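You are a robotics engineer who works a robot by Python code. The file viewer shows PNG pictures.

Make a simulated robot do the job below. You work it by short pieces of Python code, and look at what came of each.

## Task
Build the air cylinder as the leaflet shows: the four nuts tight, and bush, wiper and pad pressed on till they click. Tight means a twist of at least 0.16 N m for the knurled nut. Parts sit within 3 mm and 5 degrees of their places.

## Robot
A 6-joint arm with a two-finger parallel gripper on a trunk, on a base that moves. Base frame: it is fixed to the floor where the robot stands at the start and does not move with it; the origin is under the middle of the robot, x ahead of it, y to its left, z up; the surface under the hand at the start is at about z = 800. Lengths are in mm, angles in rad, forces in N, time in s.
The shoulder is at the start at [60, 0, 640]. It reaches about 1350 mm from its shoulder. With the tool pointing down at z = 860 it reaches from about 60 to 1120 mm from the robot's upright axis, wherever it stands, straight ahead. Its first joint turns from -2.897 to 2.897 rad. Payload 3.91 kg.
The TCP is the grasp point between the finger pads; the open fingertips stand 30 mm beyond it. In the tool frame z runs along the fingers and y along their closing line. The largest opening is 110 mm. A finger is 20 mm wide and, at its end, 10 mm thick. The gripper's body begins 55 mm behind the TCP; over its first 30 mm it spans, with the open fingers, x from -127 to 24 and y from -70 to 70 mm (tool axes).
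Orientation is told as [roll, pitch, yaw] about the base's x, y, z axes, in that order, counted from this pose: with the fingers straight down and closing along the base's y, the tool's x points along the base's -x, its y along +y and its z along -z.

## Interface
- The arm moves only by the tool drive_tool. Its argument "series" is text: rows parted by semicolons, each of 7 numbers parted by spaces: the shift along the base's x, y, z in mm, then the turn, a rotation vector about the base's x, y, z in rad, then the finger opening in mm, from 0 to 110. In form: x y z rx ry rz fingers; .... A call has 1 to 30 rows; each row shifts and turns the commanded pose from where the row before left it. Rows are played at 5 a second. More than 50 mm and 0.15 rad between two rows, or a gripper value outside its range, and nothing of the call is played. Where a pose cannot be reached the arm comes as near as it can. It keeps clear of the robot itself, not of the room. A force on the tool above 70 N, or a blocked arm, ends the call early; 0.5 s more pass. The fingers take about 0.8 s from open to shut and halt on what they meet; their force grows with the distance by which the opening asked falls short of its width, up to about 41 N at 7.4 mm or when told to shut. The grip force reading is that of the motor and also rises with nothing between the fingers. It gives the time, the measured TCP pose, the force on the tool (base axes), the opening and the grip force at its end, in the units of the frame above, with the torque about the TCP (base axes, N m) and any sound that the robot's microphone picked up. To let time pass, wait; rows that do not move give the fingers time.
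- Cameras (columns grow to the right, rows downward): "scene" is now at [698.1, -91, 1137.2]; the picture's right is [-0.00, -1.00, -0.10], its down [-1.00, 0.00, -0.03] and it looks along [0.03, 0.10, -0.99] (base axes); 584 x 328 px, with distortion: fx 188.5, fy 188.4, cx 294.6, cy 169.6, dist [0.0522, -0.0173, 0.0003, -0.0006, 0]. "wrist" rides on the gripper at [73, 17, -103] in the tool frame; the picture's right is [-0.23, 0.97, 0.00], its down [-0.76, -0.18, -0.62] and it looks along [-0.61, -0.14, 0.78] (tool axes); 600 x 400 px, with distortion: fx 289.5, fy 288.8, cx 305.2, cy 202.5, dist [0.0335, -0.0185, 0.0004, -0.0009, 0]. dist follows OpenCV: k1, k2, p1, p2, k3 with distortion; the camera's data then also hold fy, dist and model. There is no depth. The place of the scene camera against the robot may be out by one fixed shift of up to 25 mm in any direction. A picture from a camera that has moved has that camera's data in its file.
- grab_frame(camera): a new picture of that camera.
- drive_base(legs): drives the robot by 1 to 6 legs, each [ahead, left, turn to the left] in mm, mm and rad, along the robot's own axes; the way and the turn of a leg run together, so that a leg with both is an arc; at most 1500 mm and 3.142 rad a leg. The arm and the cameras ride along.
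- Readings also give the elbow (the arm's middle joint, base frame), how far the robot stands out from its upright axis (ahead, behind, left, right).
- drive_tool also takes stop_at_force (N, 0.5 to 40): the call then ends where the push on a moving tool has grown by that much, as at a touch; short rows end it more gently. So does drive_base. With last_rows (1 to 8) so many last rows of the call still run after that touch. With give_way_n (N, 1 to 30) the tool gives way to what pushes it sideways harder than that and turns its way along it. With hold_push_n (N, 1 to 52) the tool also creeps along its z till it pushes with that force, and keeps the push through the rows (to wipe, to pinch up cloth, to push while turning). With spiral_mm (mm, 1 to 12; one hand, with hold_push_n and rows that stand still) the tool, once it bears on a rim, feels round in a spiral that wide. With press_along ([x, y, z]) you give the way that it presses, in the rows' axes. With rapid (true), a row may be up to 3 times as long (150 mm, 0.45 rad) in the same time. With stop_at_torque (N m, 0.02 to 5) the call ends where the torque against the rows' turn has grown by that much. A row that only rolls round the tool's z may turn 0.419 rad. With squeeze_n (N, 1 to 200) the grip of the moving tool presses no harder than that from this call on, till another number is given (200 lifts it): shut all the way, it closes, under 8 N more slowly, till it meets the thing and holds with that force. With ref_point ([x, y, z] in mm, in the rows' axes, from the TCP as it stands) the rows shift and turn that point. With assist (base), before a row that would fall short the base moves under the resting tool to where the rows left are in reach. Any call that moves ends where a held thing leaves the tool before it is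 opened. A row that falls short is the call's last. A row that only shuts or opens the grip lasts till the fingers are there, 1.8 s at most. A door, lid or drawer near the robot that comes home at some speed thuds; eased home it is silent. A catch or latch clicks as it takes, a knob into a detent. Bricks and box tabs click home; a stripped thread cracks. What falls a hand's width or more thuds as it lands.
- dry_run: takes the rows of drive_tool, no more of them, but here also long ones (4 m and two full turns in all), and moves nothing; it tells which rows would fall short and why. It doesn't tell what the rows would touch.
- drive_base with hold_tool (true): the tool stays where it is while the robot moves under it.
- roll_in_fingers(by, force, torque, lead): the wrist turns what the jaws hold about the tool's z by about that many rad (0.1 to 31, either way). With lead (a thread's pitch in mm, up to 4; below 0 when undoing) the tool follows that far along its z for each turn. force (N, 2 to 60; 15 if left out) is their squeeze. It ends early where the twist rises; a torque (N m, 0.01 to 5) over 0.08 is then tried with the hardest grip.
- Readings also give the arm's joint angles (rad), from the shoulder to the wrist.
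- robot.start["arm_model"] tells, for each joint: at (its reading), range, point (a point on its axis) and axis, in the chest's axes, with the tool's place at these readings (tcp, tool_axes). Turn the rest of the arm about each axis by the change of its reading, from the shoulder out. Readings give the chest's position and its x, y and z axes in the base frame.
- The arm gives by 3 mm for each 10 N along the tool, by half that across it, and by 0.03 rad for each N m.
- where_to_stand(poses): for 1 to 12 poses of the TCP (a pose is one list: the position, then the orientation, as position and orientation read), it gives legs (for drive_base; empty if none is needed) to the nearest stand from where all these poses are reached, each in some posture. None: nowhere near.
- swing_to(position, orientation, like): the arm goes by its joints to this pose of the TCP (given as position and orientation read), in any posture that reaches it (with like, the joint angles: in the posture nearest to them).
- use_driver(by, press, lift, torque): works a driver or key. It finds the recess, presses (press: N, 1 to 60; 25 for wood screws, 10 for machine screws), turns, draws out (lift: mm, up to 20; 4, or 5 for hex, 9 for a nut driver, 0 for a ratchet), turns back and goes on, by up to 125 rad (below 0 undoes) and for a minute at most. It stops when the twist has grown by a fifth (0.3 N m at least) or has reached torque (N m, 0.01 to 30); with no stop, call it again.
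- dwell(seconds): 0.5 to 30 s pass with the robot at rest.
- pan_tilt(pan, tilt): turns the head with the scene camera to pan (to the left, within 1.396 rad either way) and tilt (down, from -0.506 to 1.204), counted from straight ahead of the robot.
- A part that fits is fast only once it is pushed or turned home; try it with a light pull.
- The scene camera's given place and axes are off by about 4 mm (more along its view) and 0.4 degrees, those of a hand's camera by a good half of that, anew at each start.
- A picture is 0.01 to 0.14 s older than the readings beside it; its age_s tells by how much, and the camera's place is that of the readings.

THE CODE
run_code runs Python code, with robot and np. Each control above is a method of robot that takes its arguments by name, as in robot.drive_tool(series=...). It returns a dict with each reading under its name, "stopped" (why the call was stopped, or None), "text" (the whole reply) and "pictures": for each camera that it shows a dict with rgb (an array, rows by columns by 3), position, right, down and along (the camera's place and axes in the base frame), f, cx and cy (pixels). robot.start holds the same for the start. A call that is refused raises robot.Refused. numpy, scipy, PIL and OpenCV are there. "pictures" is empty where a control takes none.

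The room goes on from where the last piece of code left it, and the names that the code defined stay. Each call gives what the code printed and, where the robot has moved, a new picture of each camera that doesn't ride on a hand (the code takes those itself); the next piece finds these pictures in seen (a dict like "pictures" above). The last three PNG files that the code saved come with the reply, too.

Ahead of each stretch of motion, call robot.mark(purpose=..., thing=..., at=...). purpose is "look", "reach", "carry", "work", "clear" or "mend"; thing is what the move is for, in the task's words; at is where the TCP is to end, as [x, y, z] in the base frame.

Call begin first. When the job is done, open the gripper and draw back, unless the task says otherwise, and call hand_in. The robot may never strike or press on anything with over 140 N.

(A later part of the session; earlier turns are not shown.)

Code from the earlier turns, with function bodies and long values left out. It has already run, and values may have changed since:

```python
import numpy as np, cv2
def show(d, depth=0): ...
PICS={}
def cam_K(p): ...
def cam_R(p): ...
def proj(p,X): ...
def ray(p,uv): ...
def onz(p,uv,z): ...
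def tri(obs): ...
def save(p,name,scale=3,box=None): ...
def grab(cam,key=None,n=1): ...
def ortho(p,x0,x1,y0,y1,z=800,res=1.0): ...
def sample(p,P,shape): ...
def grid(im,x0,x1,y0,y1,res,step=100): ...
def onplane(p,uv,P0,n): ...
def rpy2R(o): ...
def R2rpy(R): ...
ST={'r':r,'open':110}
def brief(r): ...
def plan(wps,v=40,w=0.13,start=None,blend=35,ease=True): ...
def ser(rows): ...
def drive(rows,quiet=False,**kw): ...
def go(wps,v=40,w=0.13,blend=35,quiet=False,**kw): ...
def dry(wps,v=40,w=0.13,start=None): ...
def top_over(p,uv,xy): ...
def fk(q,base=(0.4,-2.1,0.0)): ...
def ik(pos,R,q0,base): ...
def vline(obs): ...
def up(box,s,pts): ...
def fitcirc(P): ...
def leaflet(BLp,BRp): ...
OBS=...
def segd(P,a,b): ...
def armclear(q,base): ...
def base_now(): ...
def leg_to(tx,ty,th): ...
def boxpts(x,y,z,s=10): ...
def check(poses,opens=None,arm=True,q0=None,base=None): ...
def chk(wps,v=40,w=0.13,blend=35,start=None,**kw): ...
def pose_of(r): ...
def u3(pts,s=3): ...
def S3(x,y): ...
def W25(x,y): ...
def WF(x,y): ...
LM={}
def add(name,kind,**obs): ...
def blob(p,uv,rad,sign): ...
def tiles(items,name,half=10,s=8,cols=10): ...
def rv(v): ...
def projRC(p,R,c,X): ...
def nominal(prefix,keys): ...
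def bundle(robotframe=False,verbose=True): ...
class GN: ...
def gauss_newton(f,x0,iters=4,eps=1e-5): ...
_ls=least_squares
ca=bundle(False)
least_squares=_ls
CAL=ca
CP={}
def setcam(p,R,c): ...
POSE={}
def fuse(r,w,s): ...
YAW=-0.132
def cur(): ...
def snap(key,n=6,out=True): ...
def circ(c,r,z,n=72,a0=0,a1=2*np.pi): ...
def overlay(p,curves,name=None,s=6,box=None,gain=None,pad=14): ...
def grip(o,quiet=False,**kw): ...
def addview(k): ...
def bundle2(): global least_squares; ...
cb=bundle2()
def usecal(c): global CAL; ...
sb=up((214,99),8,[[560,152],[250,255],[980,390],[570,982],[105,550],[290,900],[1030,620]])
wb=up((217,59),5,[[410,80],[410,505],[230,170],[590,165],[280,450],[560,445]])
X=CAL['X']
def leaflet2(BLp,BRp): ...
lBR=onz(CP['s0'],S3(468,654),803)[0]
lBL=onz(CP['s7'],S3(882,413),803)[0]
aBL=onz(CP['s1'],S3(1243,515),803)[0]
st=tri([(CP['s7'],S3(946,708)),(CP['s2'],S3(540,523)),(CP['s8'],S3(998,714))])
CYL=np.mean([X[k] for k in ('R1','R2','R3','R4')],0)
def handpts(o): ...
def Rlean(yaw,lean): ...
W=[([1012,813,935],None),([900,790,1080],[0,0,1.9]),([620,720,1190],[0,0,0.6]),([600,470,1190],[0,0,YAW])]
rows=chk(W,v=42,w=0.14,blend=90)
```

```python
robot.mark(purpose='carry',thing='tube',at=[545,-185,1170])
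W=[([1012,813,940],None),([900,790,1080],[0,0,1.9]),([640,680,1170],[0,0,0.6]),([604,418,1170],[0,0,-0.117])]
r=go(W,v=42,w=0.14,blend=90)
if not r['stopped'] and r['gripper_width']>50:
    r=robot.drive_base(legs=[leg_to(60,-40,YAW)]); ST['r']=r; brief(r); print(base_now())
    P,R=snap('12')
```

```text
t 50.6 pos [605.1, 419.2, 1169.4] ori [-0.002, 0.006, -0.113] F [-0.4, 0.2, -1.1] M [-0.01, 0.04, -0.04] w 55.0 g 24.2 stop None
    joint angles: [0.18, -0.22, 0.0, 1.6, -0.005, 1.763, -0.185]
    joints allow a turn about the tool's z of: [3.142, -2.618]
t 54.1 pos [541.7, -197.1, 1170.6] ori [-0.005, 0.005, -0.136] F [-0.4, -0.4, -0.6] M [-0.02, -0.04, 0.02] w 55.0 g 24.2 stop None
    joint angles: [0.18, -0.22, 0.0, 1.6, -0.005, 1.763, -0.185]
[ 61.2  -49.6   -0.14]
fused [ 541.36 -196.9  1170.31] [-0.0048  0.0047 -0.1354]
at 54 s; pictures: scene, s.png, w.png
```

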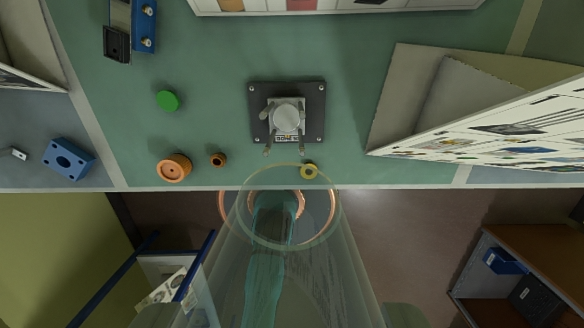

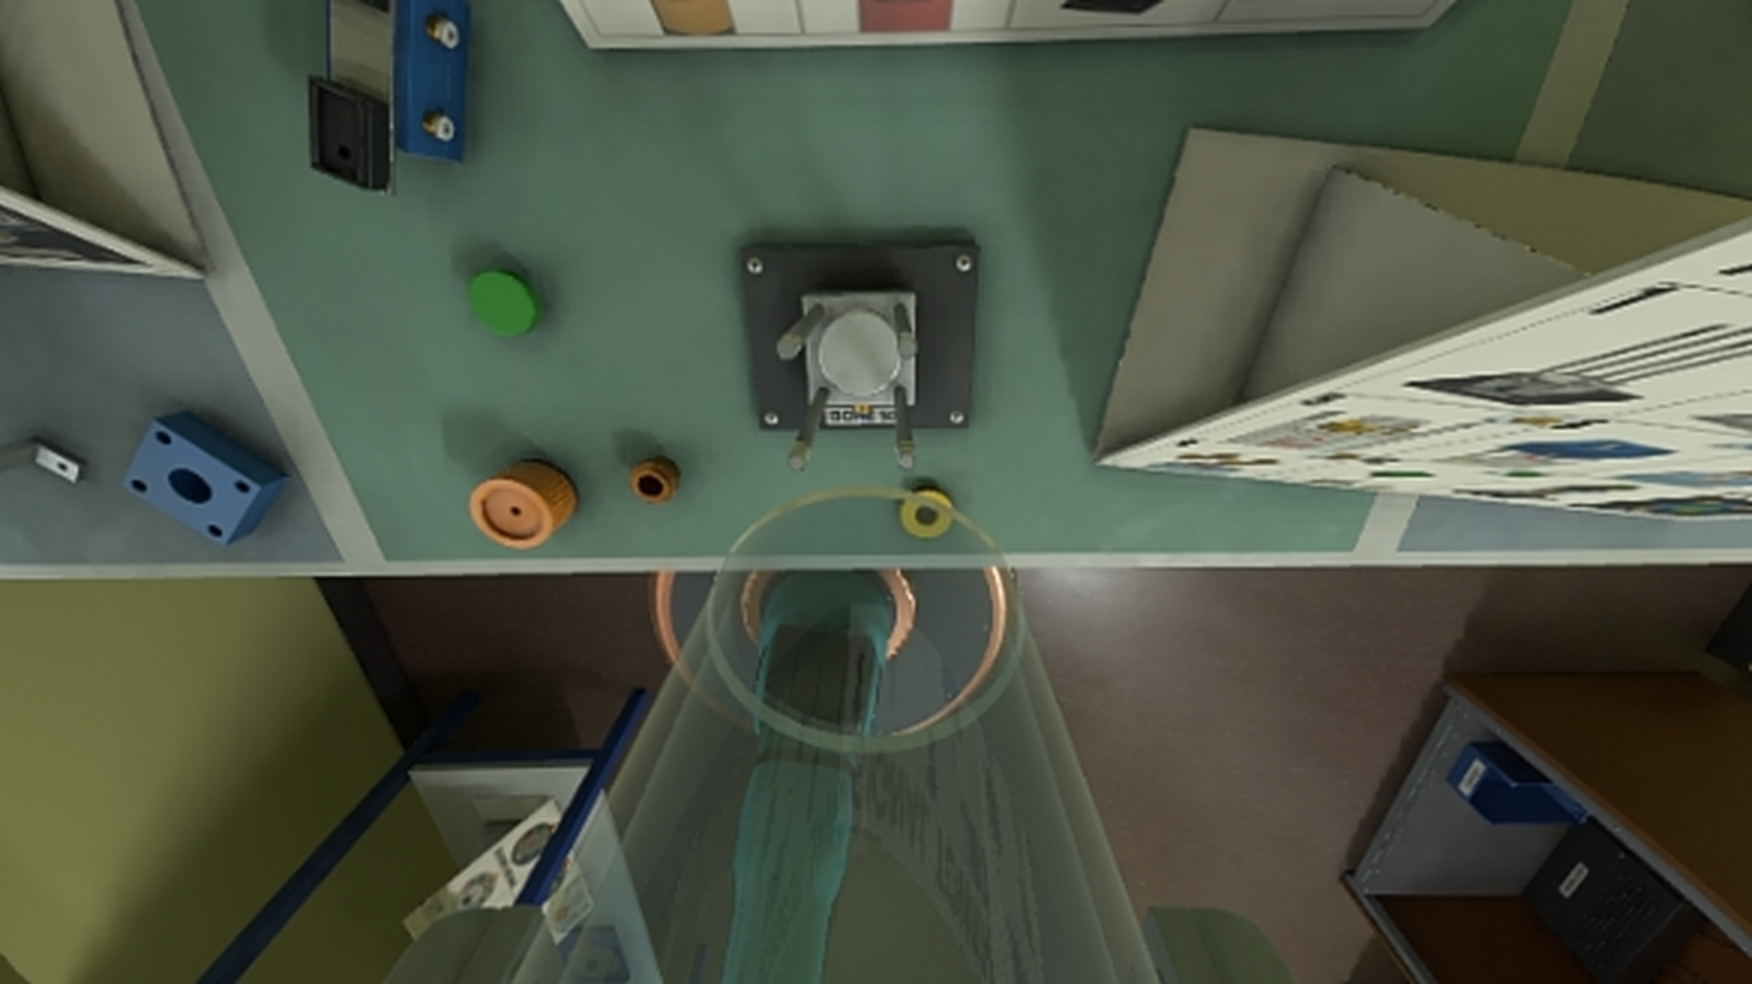

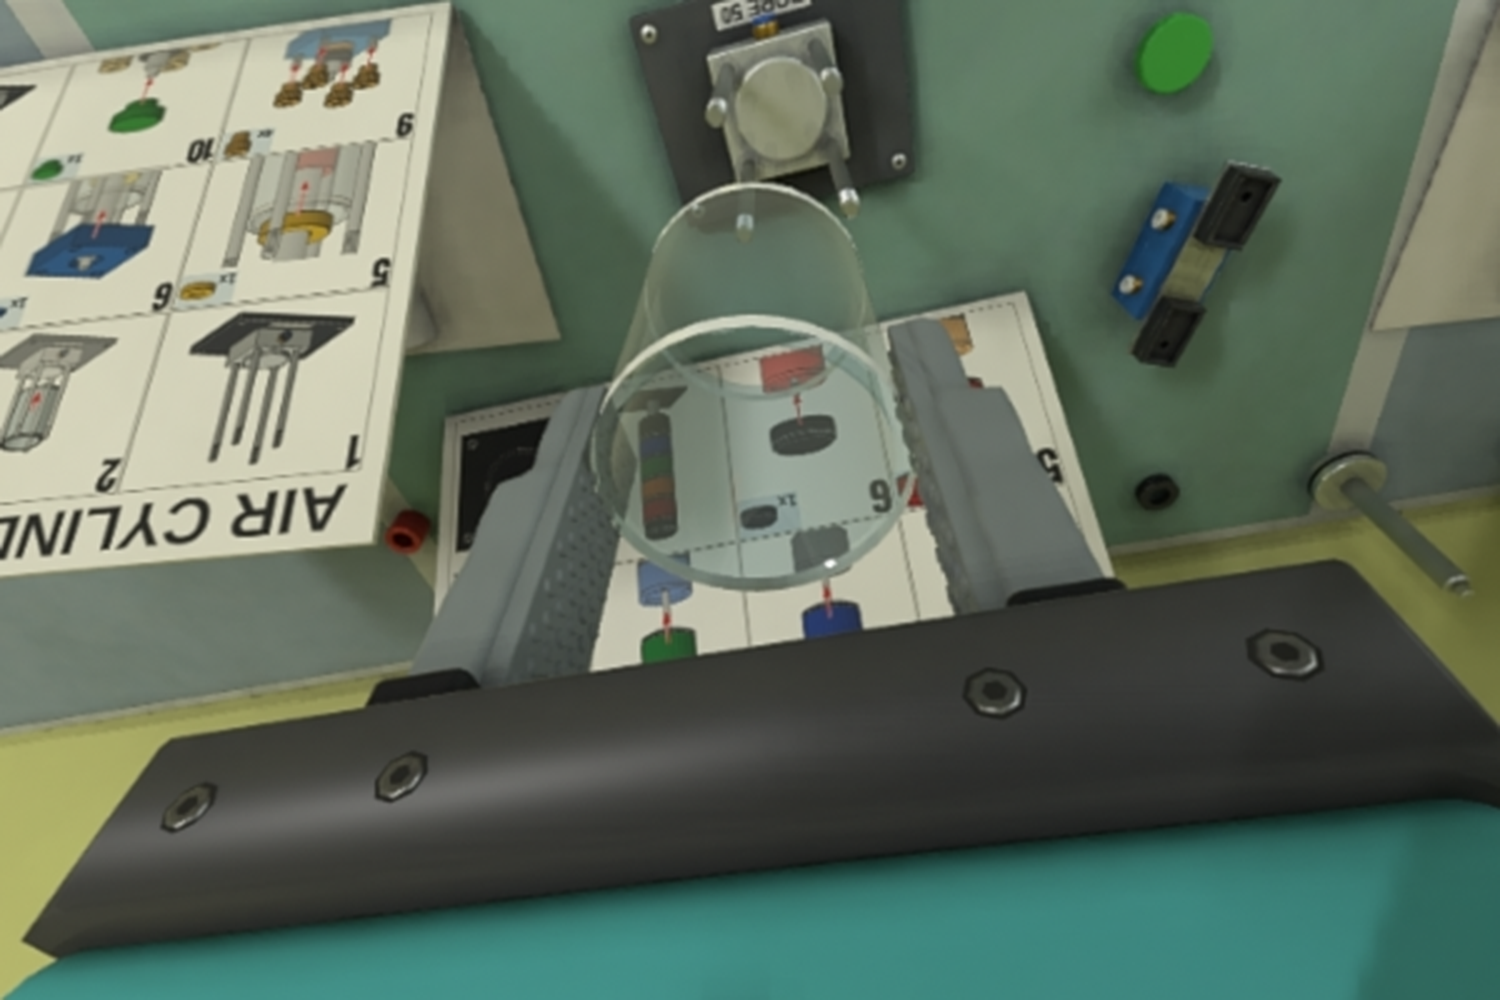

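```python
robot.mark(purpose='carry',thing='tube',at=[545.6,-185.1,1041])
r=go([([545.6,-185.1,1075],[0,0,YAW]),([545.6,-185.1,1041],None)],v=28,blend=20)
P,R=snap('13')
```

```text
t 56.0 pos [544.2, -185.3, 1039.9] ori [0.006, 0.001, -0.137] F [0.4, -0.6, -0.9] M [0.02, -0.04, -0.01] w 55.0 g 24.0 stop None
    joint angles: [0.159, -0.255, 0.0, 1.871, 0.005, 1.524, -0.162]
    joints allow a turn about the tool's z of: [3.142, -2.793]
fused [ 544.42 -185.08 1039.74] [ 5.000e-03  1.000e-04 -1.366e-01]
at 56 s; pictures: scene, s.png, w.png
```

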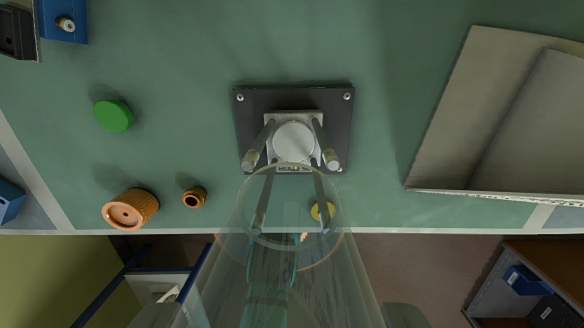

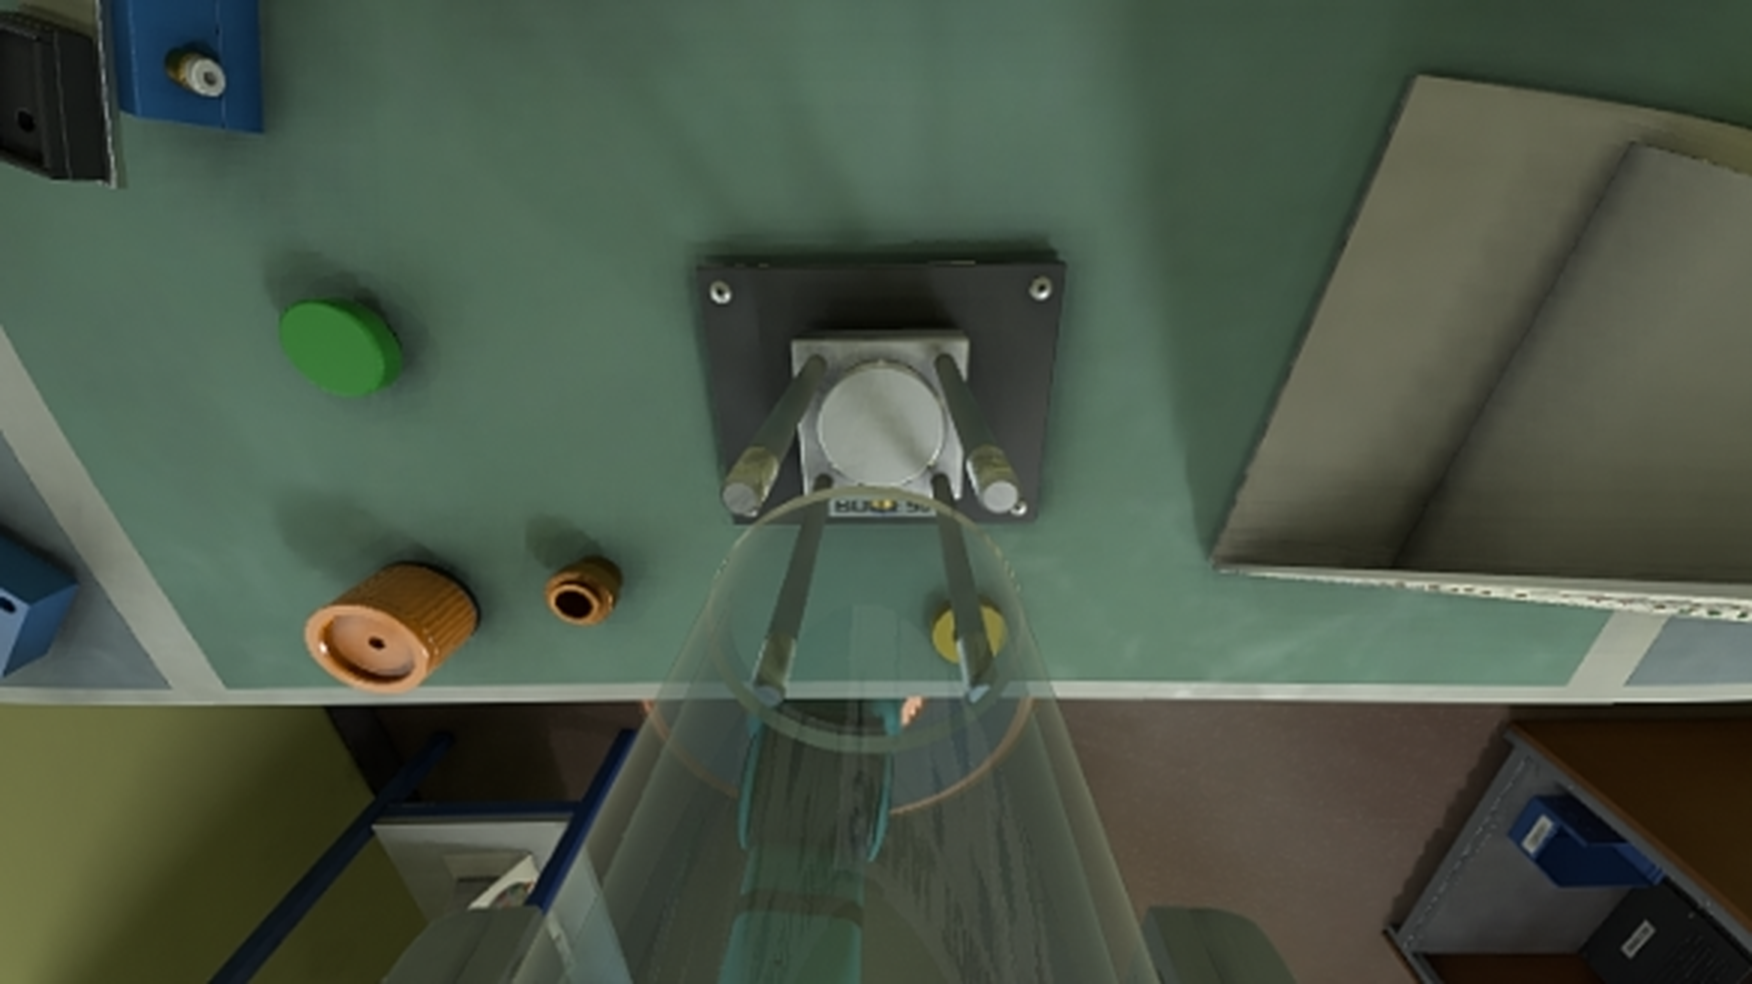

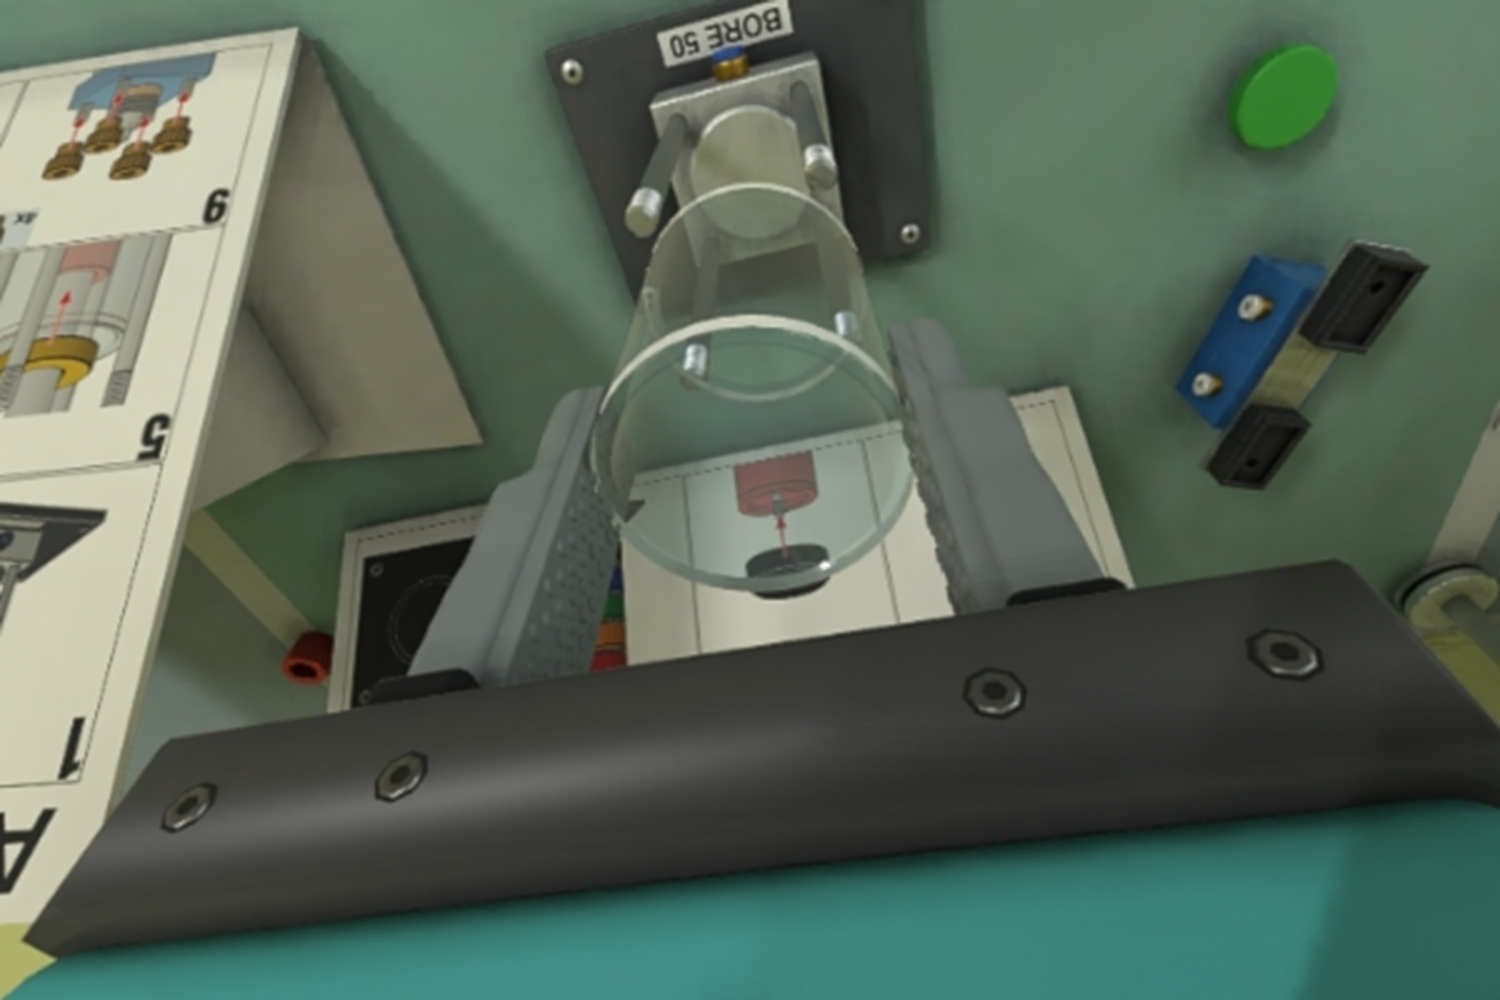

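```python
def rods(c=None,yaw=None,h=23.2):
    c=CYL if c is None else c; Rz=rv([0,0,YAW if yaw is None else yaw])[:2,:2]
    return [np.array(c[:2])+Rz@np.array(d)*h for d in ((1,1),(1,-1),(-1,1),(-1,-1))]
def tcirc(key,r,z,off=(0,0),n=72):
    P,R,_=POSE[key]; return circ(off,r,z,n)@R.T+P
for k,nm in (('s13','a.png'),('w13','b.png')):
    overlay(CP[k],[circ(c,3.5,950.3,14) for c in rods()]+[tcirc('13',28,80.3),circ(CYL,24.5,838)],nm,None)
```

```text
a.png box (222, 106, 354, 263) s 7
b.png box (237, 27, 360, 171) s 7
at 56 s; pictures: a.png, b.png
```

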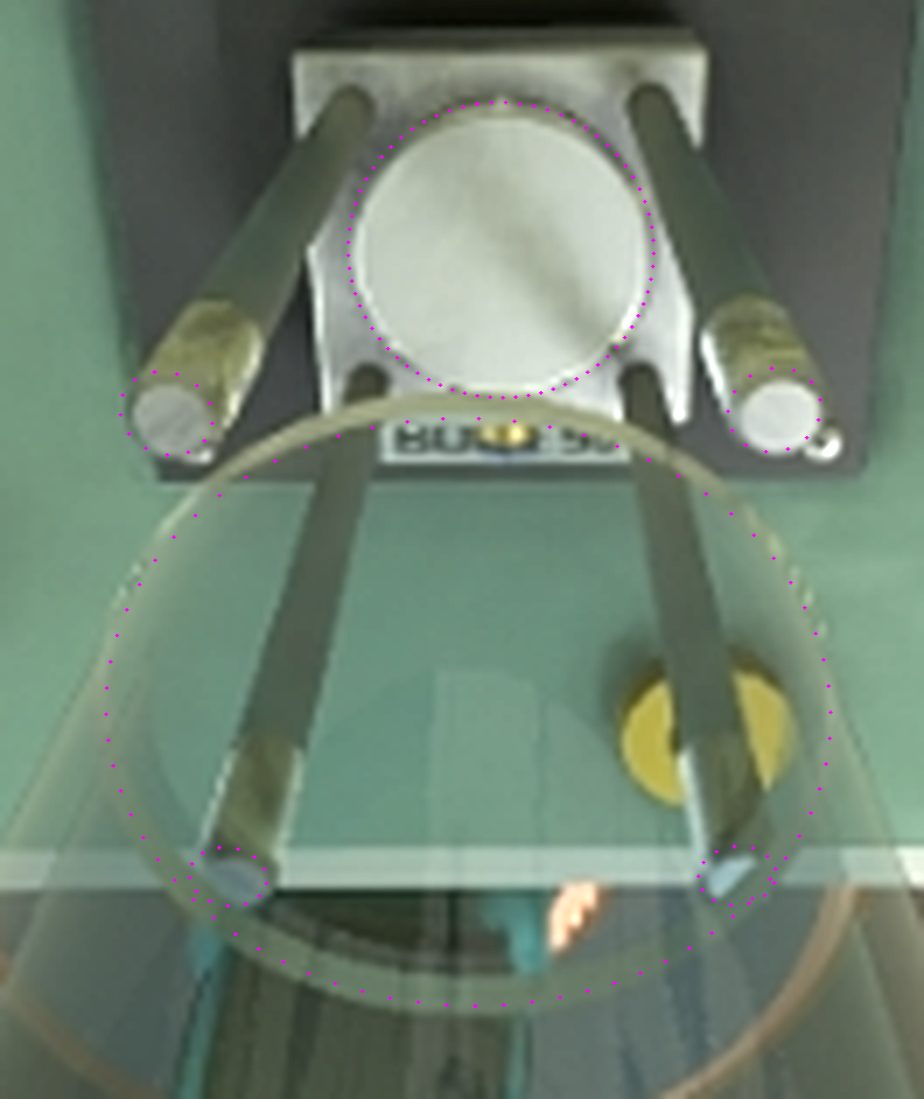

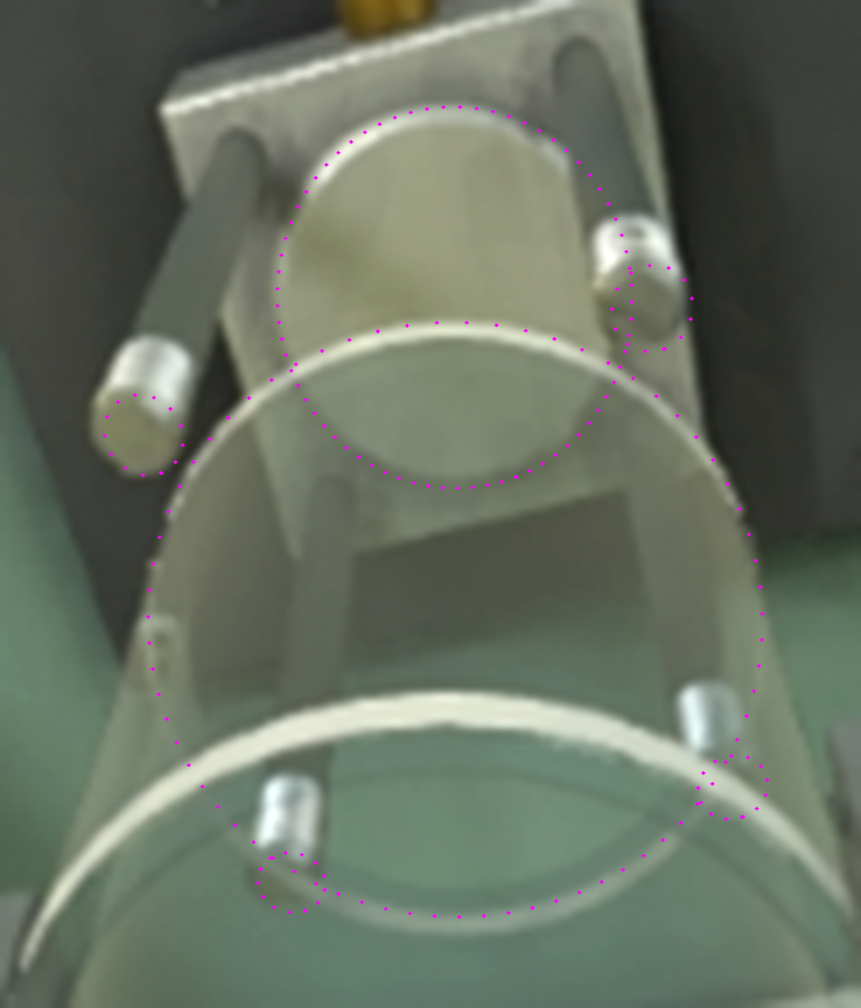

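```python
def fit3(obs,c0,z0,r0,fixr=False,fixz=False):
    """obs: list of (cam, uv array) on one horizontal circle"""
    def f(x):
        z=z0 if fixz else x[2]; r=r0 if fixr else x[3]
        return np.concatenate([np.linalg.norm(onz(p,uv,z)[:,:2]-x[:2],axis=1)-r for p,uv in obs]+[[1e-3*(x[2]-z0),1e-3*(x[3]-r0)]])
    s=least_squares(f,[c0[0],c0[1],z0,r0]); return s.x.round(2),round(float(np.sqrt(np.mean(s.fun**2))),2)
so=up((222,106),7,[[470,390],[480,1018],[165,525],[790,555],[250,952],[720,945],[300,430],[650,435]])
wo=up((237,27),7,[[450,323],[455,936],[152,570],[740,505],[230,410],[640,380],[320,905],[620,885]])
print(fit3([(CP['s13'],so),(CP['w13'],wo)],CYL,960,28))
T=[tri([(CP['s13'],up((222,106),7,a)),(CP['w13'],up((237,27),7,b))]) for a,b in (([779,416],[285,882]),([238,882],[643,300]),([738,880],[138,433]))]
for t in T: print(t)
print(onz(CP['s13'],up((222,106),7,[172,420]),950.3)); print(np.array(rods()).round(2))
```

```text
(array([ 545.19, -184.99,  960.15,   28.91]), 0.35)
(array([ 565.07599549, -211.59395335,  950.50078329]), [0.12, 0.12])
(array([ 524.68912068, -159.65834783,  950.03643563]), [0.06, 0.06])
(array([ 519.11289909, -205.26133896,  950.42375298]), [0.16, 0.16])
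[[ 571.07062269 -165.47073728  950.3       ]]
[[ 571.62 -165.18]
 [ 565.51 -211.18]
 [ 525.62 -159.08]
 [ 519.51 -205.07]]
at 56 s; pictures: none, as the robot has not moved
```

```python
robot.mark(purpose='carry',thing='tube',at=[544.3,-185.3,916])
r=go([([544.3,-185.2,1030],[0,0,-0.136]),([544.3,-185.2,908],None)],v=8,blend=4,stop_at_force=8)
P,R=snap('14')
```

```text
t 62.0 pos [544.0, -184.4, 919.1] ori [-0.014, 0.004, -0.138] F [-0.7, -3.1, 0.1] M [-0.22, 0.07, 0.02] w 55.0 g 24.1 stop stopped in row 19: the force on the tool changed by as much as was asked; the commanded pose now lies on the row's line, as far along as the tool got
    joint angles: [0.147, -0.237, 0.0, 2.079, -0.014, 1.3, -0.147]
    joints allow a turn about the tool's z of: [3.142, -2.793]
    stopped in row 19: the force on the tool changed by as much as was asked; the commanded pose now lies on the row's line, as far along as the tool got
fused [ 544.56 -184.55  919.1 ] [-0.0133  0.0033 -0.1374]
at 62 s; pictures: scene, s.png, w.png
```

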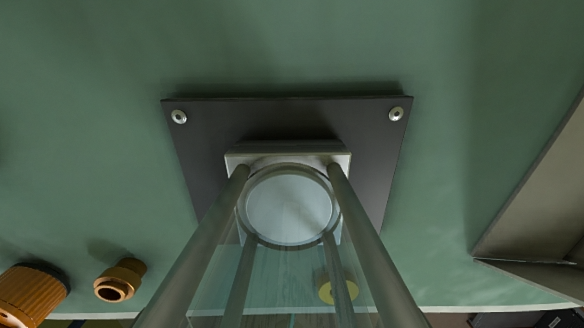

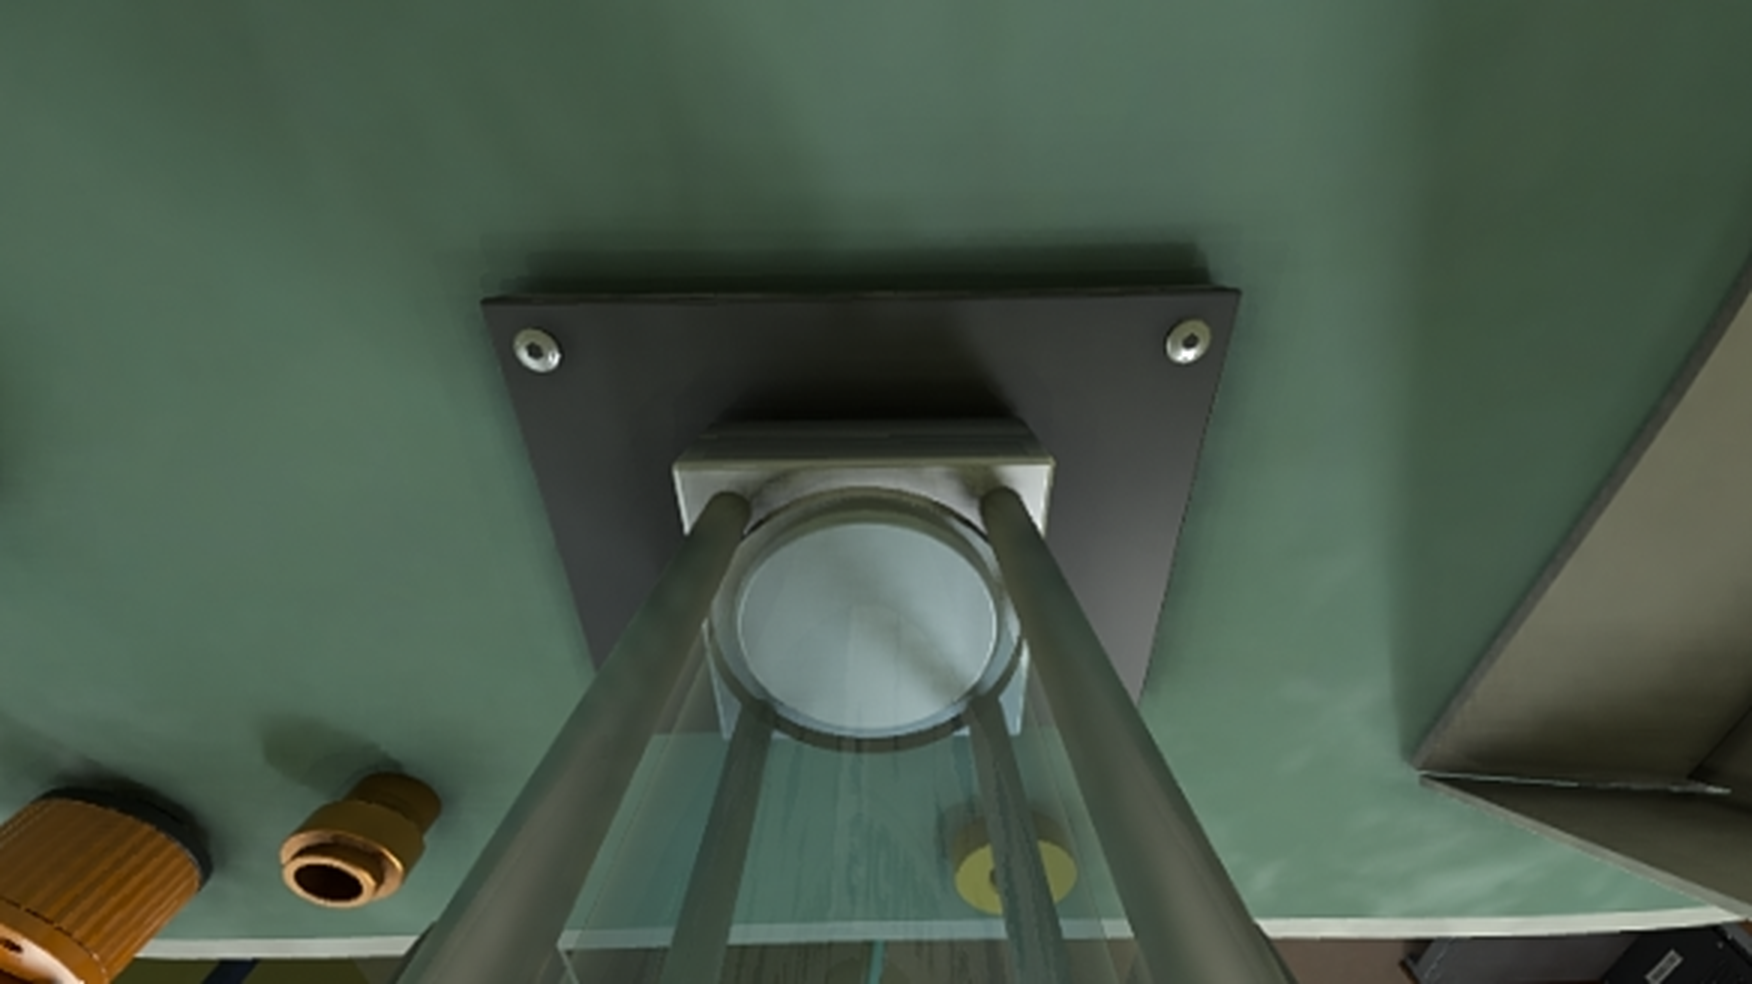

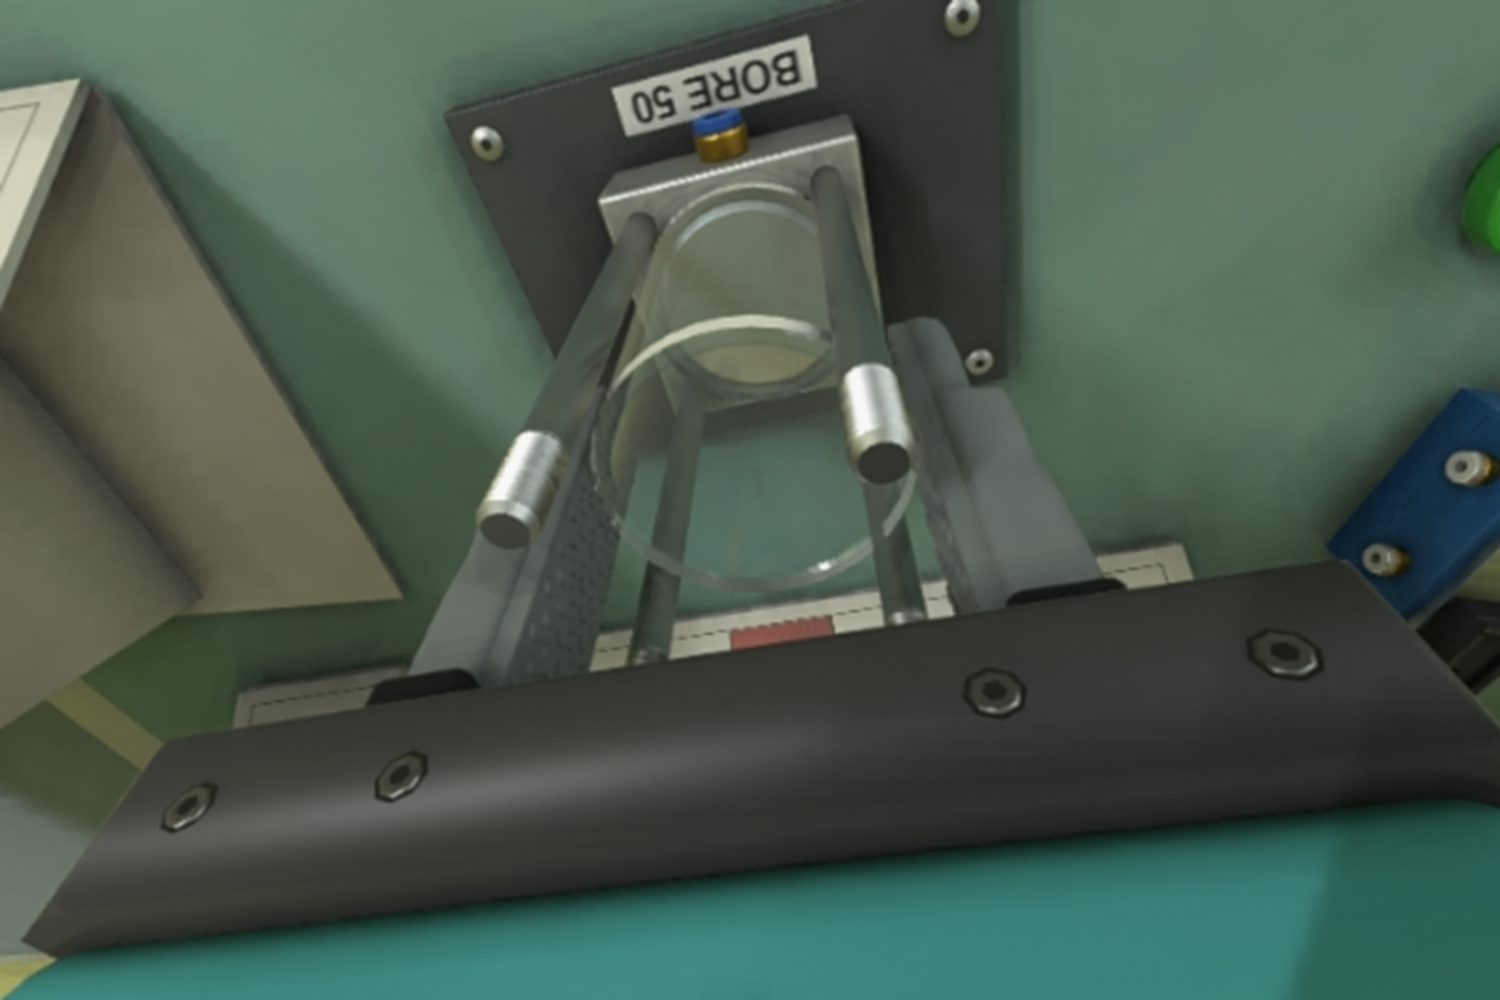

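```python
print(tri([(CP['s14'],S3(1022,735)),(CP['w14'],W25(598,203)),(CP['w13'],up((237,27),7,[160,108])),(CP['s13'],up((222,106),7,[688,420]))]))
print(tri([(CP['s14'],S3(673,466)),(CP['s13'],up((222,106),7,[293,52]))]),tri([(CP['s14'],S3(1056,464)),(CP['s13'],up((222,106),7,[708,50])),(CP['w13'],up((237,27),7,[298,562]))]))
print('spigot top',fit3([(CP['s14'],u3([[866,523],[738,620],[998,620],[868,728],[770,555],[965,555]])),(CP['s13'],up((222,106),7,[[500,117],[355,255],[648,255],[500,390]])),(CP['w13'],up((237,27),7,[[450,125],[450,488],[282,300]]))],CYL,838,24))
print('tube bottom',fit3([(CP['s14'],u3([[866,487],[868,751],[780,515],[950,512],[780,730],[955,730]])),(CP['w14'],W25(745,184).reshape(1,2)),(CP['w14'],u3([[755,399],[680,212],[695,378],[815,378]],2.5))],CYL,838,28))
save(PICS['s14'],'a.png',10,(215,135,365,260)); save(PICS['w14'],'b.png',10,(230,40,370,175))
```

```text
(array([ 510.21406565, -213.10488381,  833.71721587]), [0.33, 0.29, 0.46, 0.68])
(array([ 580.45368669, -158.65242395,  834.34565124]), [0.6, 0.6]) (array([ 571.65626499, -220.8982295 ,  834.31499304]), [0.58, 0.68, 0.41])
spigot top (array([ 545.75, -185.82,  840.15,   22.96]), 0.38)
tube bottom (array([ 544.57, -185.71,  839.21,   28.44]), 0.49)
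at 62 s; pictures: a.png, b.png
```

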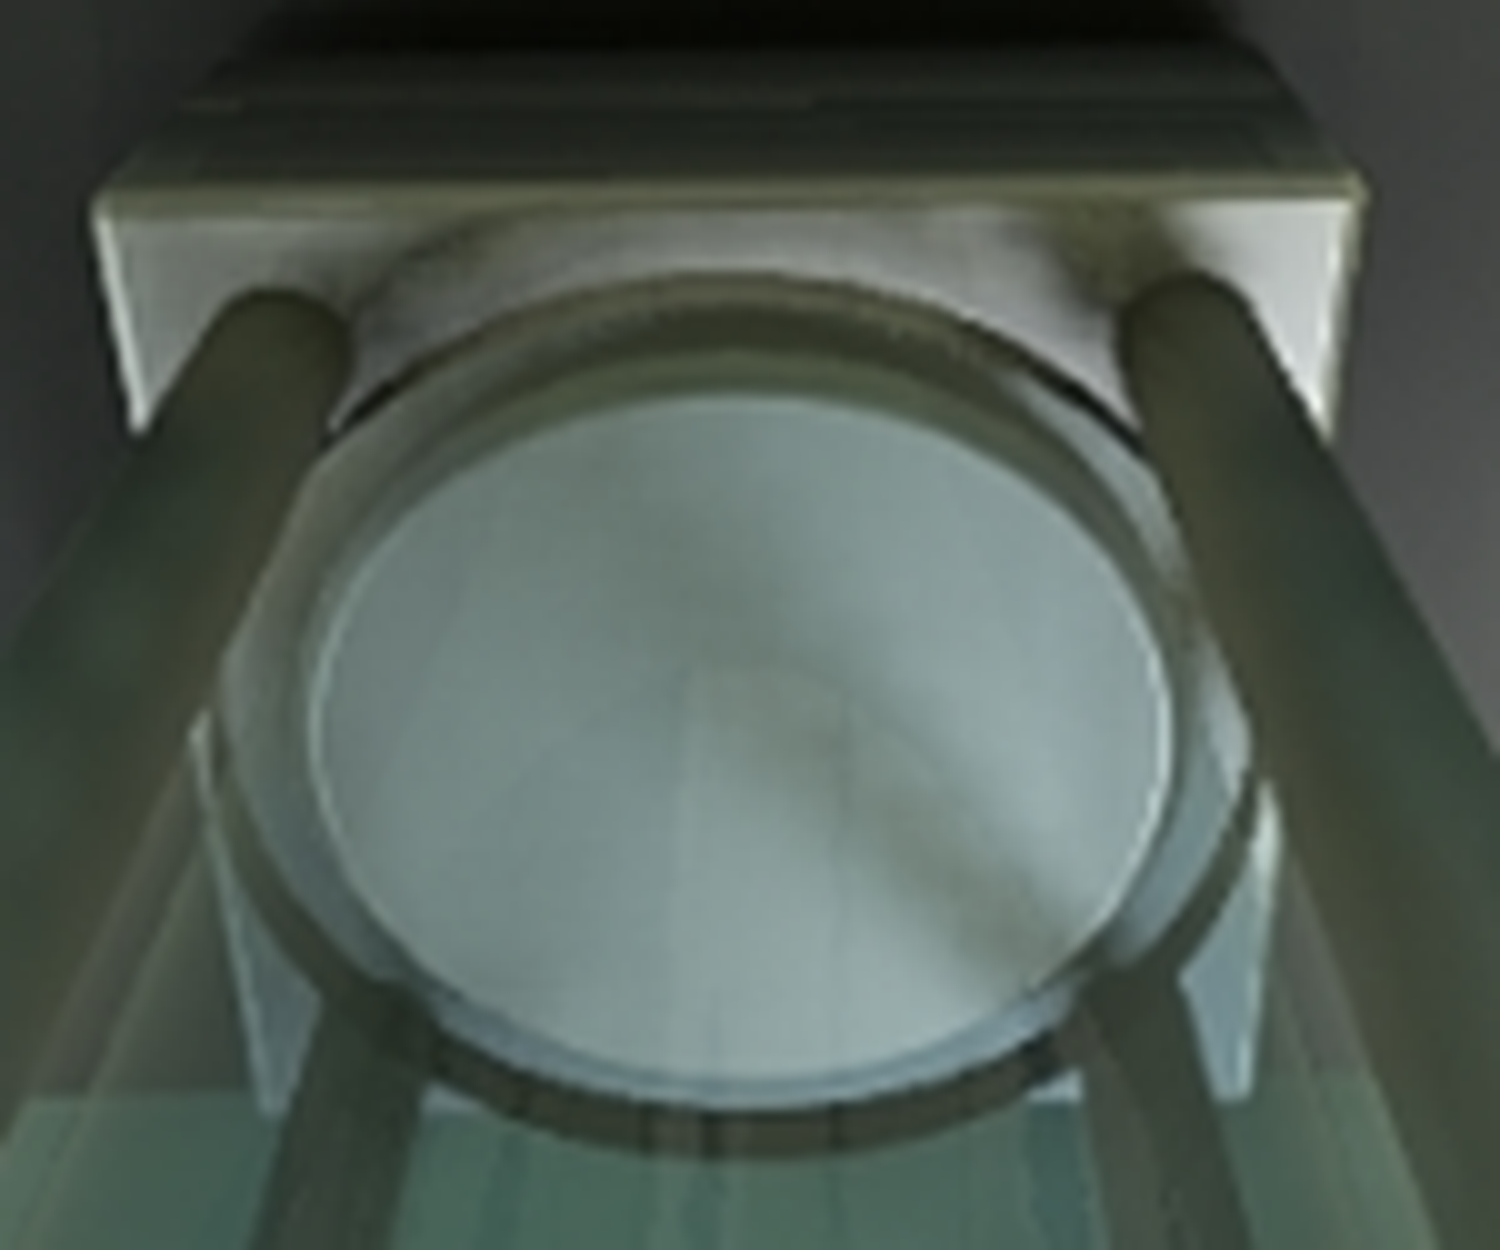

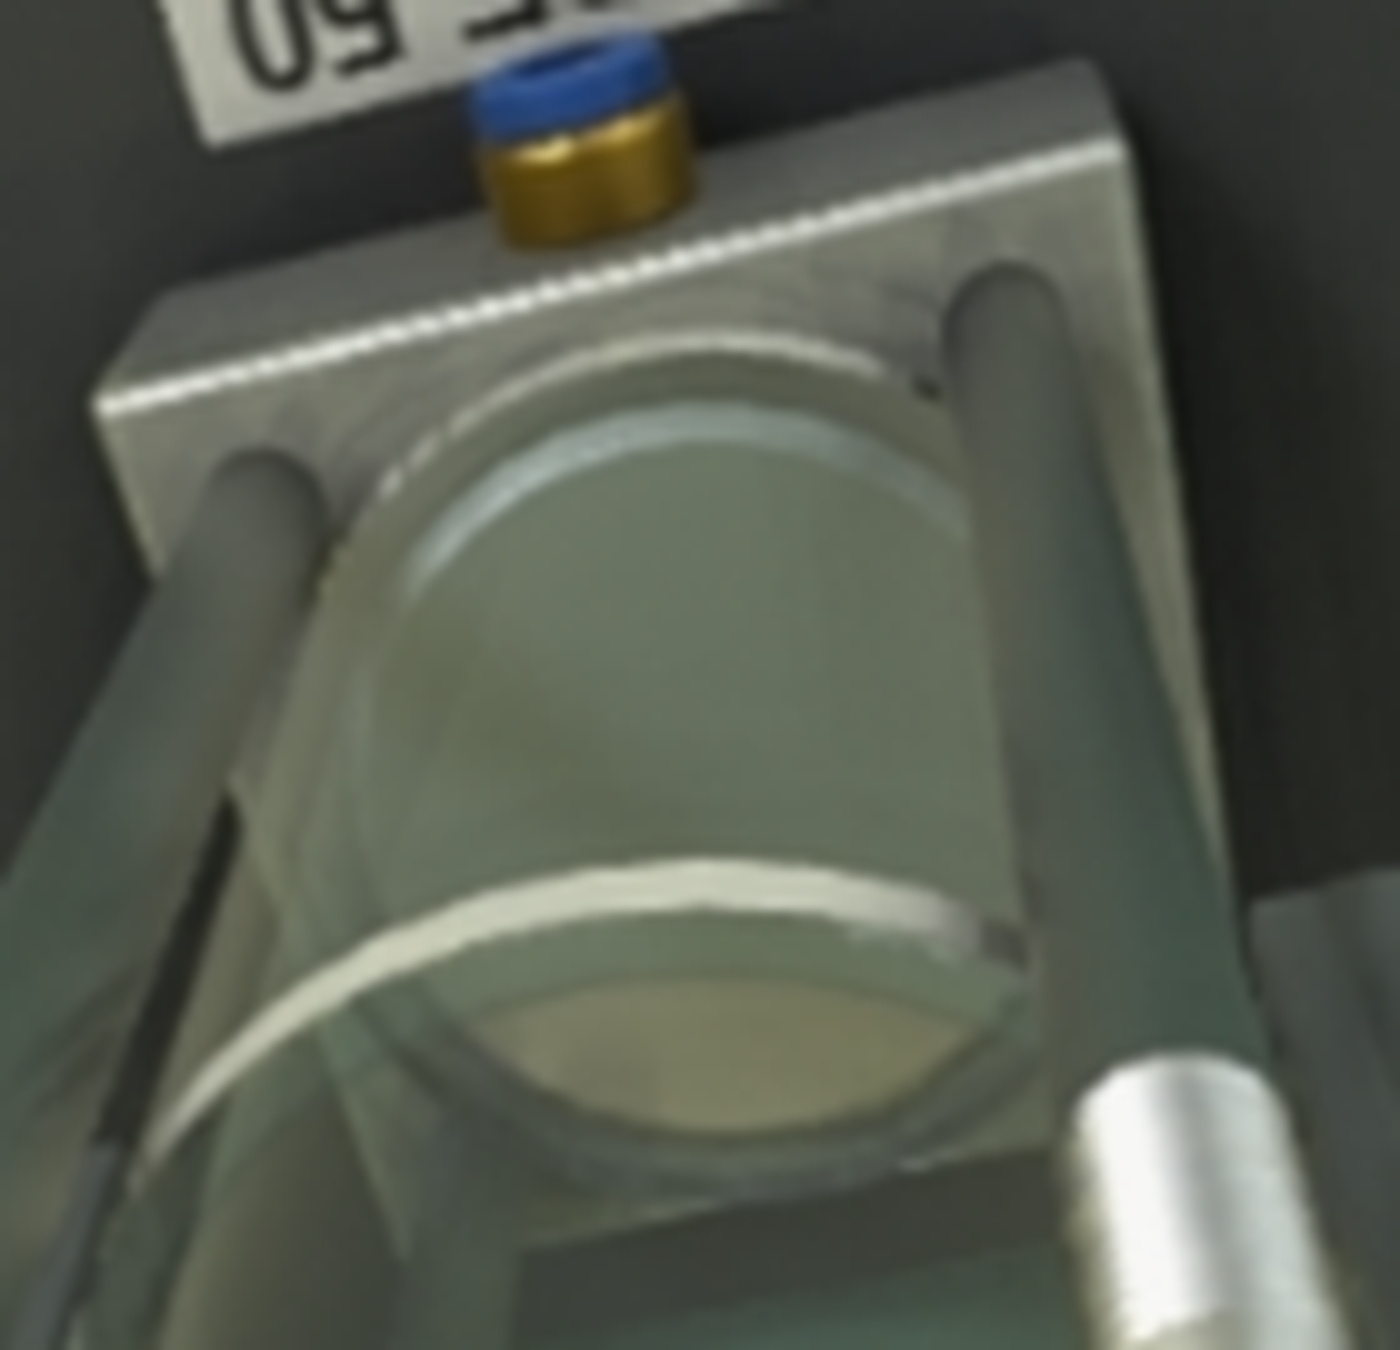

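```python
CYL=np.array([545.1,-185.5,950.3])
t=tri([(CP['s0'],S3(540,119)),(CP['s6'],S3(1549,501)),(CP['w12'],W25(1354,487))]); print(t)
print(top_over(CP['w12'],W25(1465,591),t[0][:2]))
print(vline([(CP['s0'],u3([[530,110],[420,0]])),(CP['s6'],u3([[1600,491],[1740,462]])),(CP['w12'],u3([[1380,513],[1450,575]],2.5))]))
PY=YAW+2.36
W=[([544.5,-185,985],None,66),([600,-120,1100],[0,0.05,0.5],60),([760,0,1190],[0,0.2,1.7],50),([915,140,1150],[0,0.26,PY],45),([935,138,1030],[0,0.26,PY],45)]
rows=chk(W,v=40,w=0.14,blend=70); print(robot.dry_run(series=ser(rows[:30]))['text'])
save(PICS['w12'],'a.png',10,(510,165,600,255))
```

```text
(array([947.76912477, 136.47309846, 816.0882893 ]), [1.58, 0.17, 1.53])
[947.79295522 136.43608889 930.79715482]
(array([945.71004986, 135.28020663]), array([-0.2, -0.3, -1.3,  1.2,  1.1, -0.6]))
26 rows
close: {'fing-backwall': (39, 25), 'palm-backwall': (26, 25), 'head-left': (26, 25), 'cam-backwall': (29, 25), 'wrist-backwall': (36, 25)} ik err 0.0 q end [-0.43  0.4   0.    1.15 -0.24  1.5  -1.93]
every row is in reach
at 62 s; pictures: scene, a.png
```

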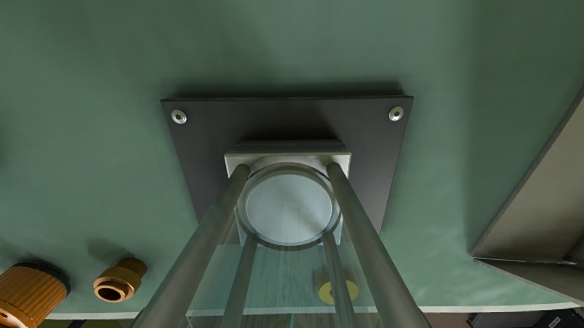

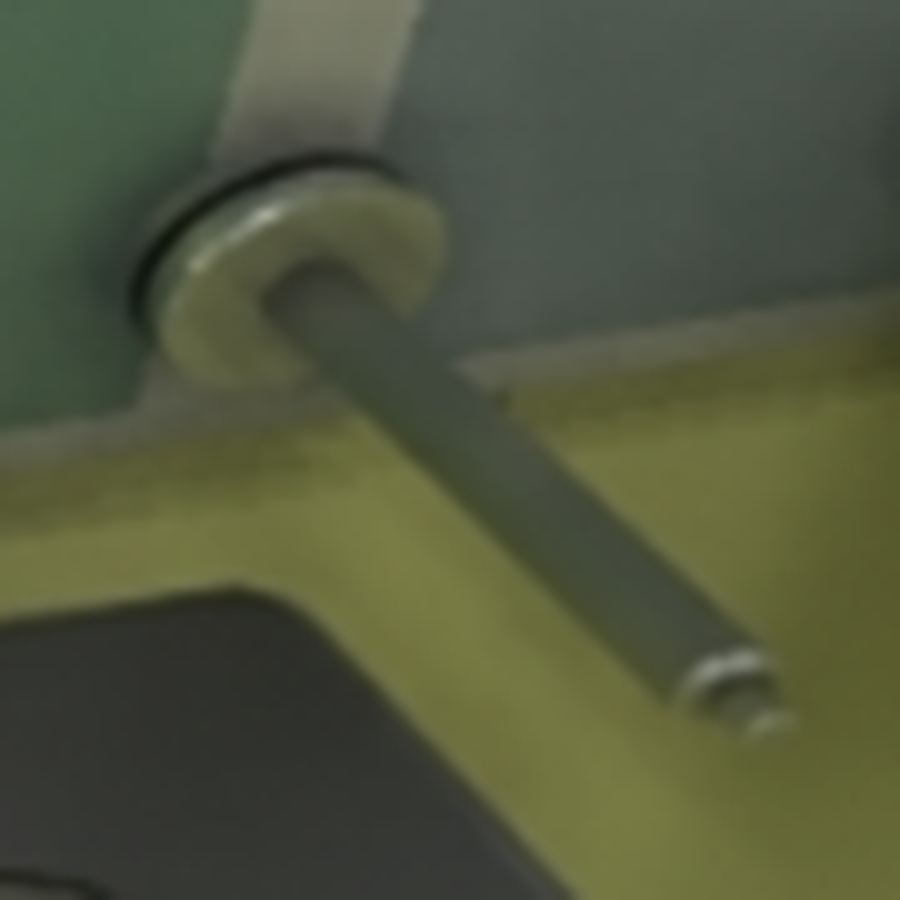

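```python
RP=rpy2R([0,0.26,PY]); GP=np.array([946.5,135.8,908])-RP@np.array([0,0,18]); print(GP)
check([(GP+[0,0,d],RP) for d in (0,30,60)],[40]*3,q0=[-0.43,0.4,0,1.15,-0.24,1.5,-1.93])
robot.mark(purpose='clear',thing='tube',at=[544.5,-185,1010])
r=grip(66)
r=go([([544.8,-185.4,1010],[0,0,YAW],66)],v=28)
P,R=snap('15')
```

```text
[943.67306593 139.46356884 925.39501961]
close: {'fing-backwall': (33, 0), 'palm-backwall': (18, 0), 'head-left': (19, 1), 'cam-backwall': (21, 0), 'wrist-backwall': (27, 0), 'ARM-left': (28, 0)} ik err 0.0 q end [-0.43  0.41  0.    1.22 -0.24  1.43 -1.91]
t 62.5 pos [547.1, -183.5, 918.7] ori [-0.006, 0.003, -0.127] F [0.7, 0.0, -0.5] M [0.0, 0.04, 0.02] w 65.9 g 0.0 stop None
    mean force: [-0.26, -1.05, 0.04]
    joint angles: [0.15, -0.236, 0.0, 2.077, -0.005, 1.302, -0.161]
    joints allow a turn about the tool's z of: [3.142, -2.793]
t 64.1 pos [543.6, -186.5, 1012.1] ori [-0.004, -0.006, -0.137] F [0.0, -0.1, -0.2] M [0.01, -0.01, 0.02] w 65.9 g 0.1 stop None
    joint angles: [0.157, -0.258, 0.0, 1.927, -0.002, 1.466, -0.159]
    joints allow a turn about the tool's z of: [3.142, -2.793]
fused [ 543.32 -186.35 1011.72] [-0.0036 -0.0054 -0.1372]
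at 64 s; pictures: scene, s.png, w.png
```

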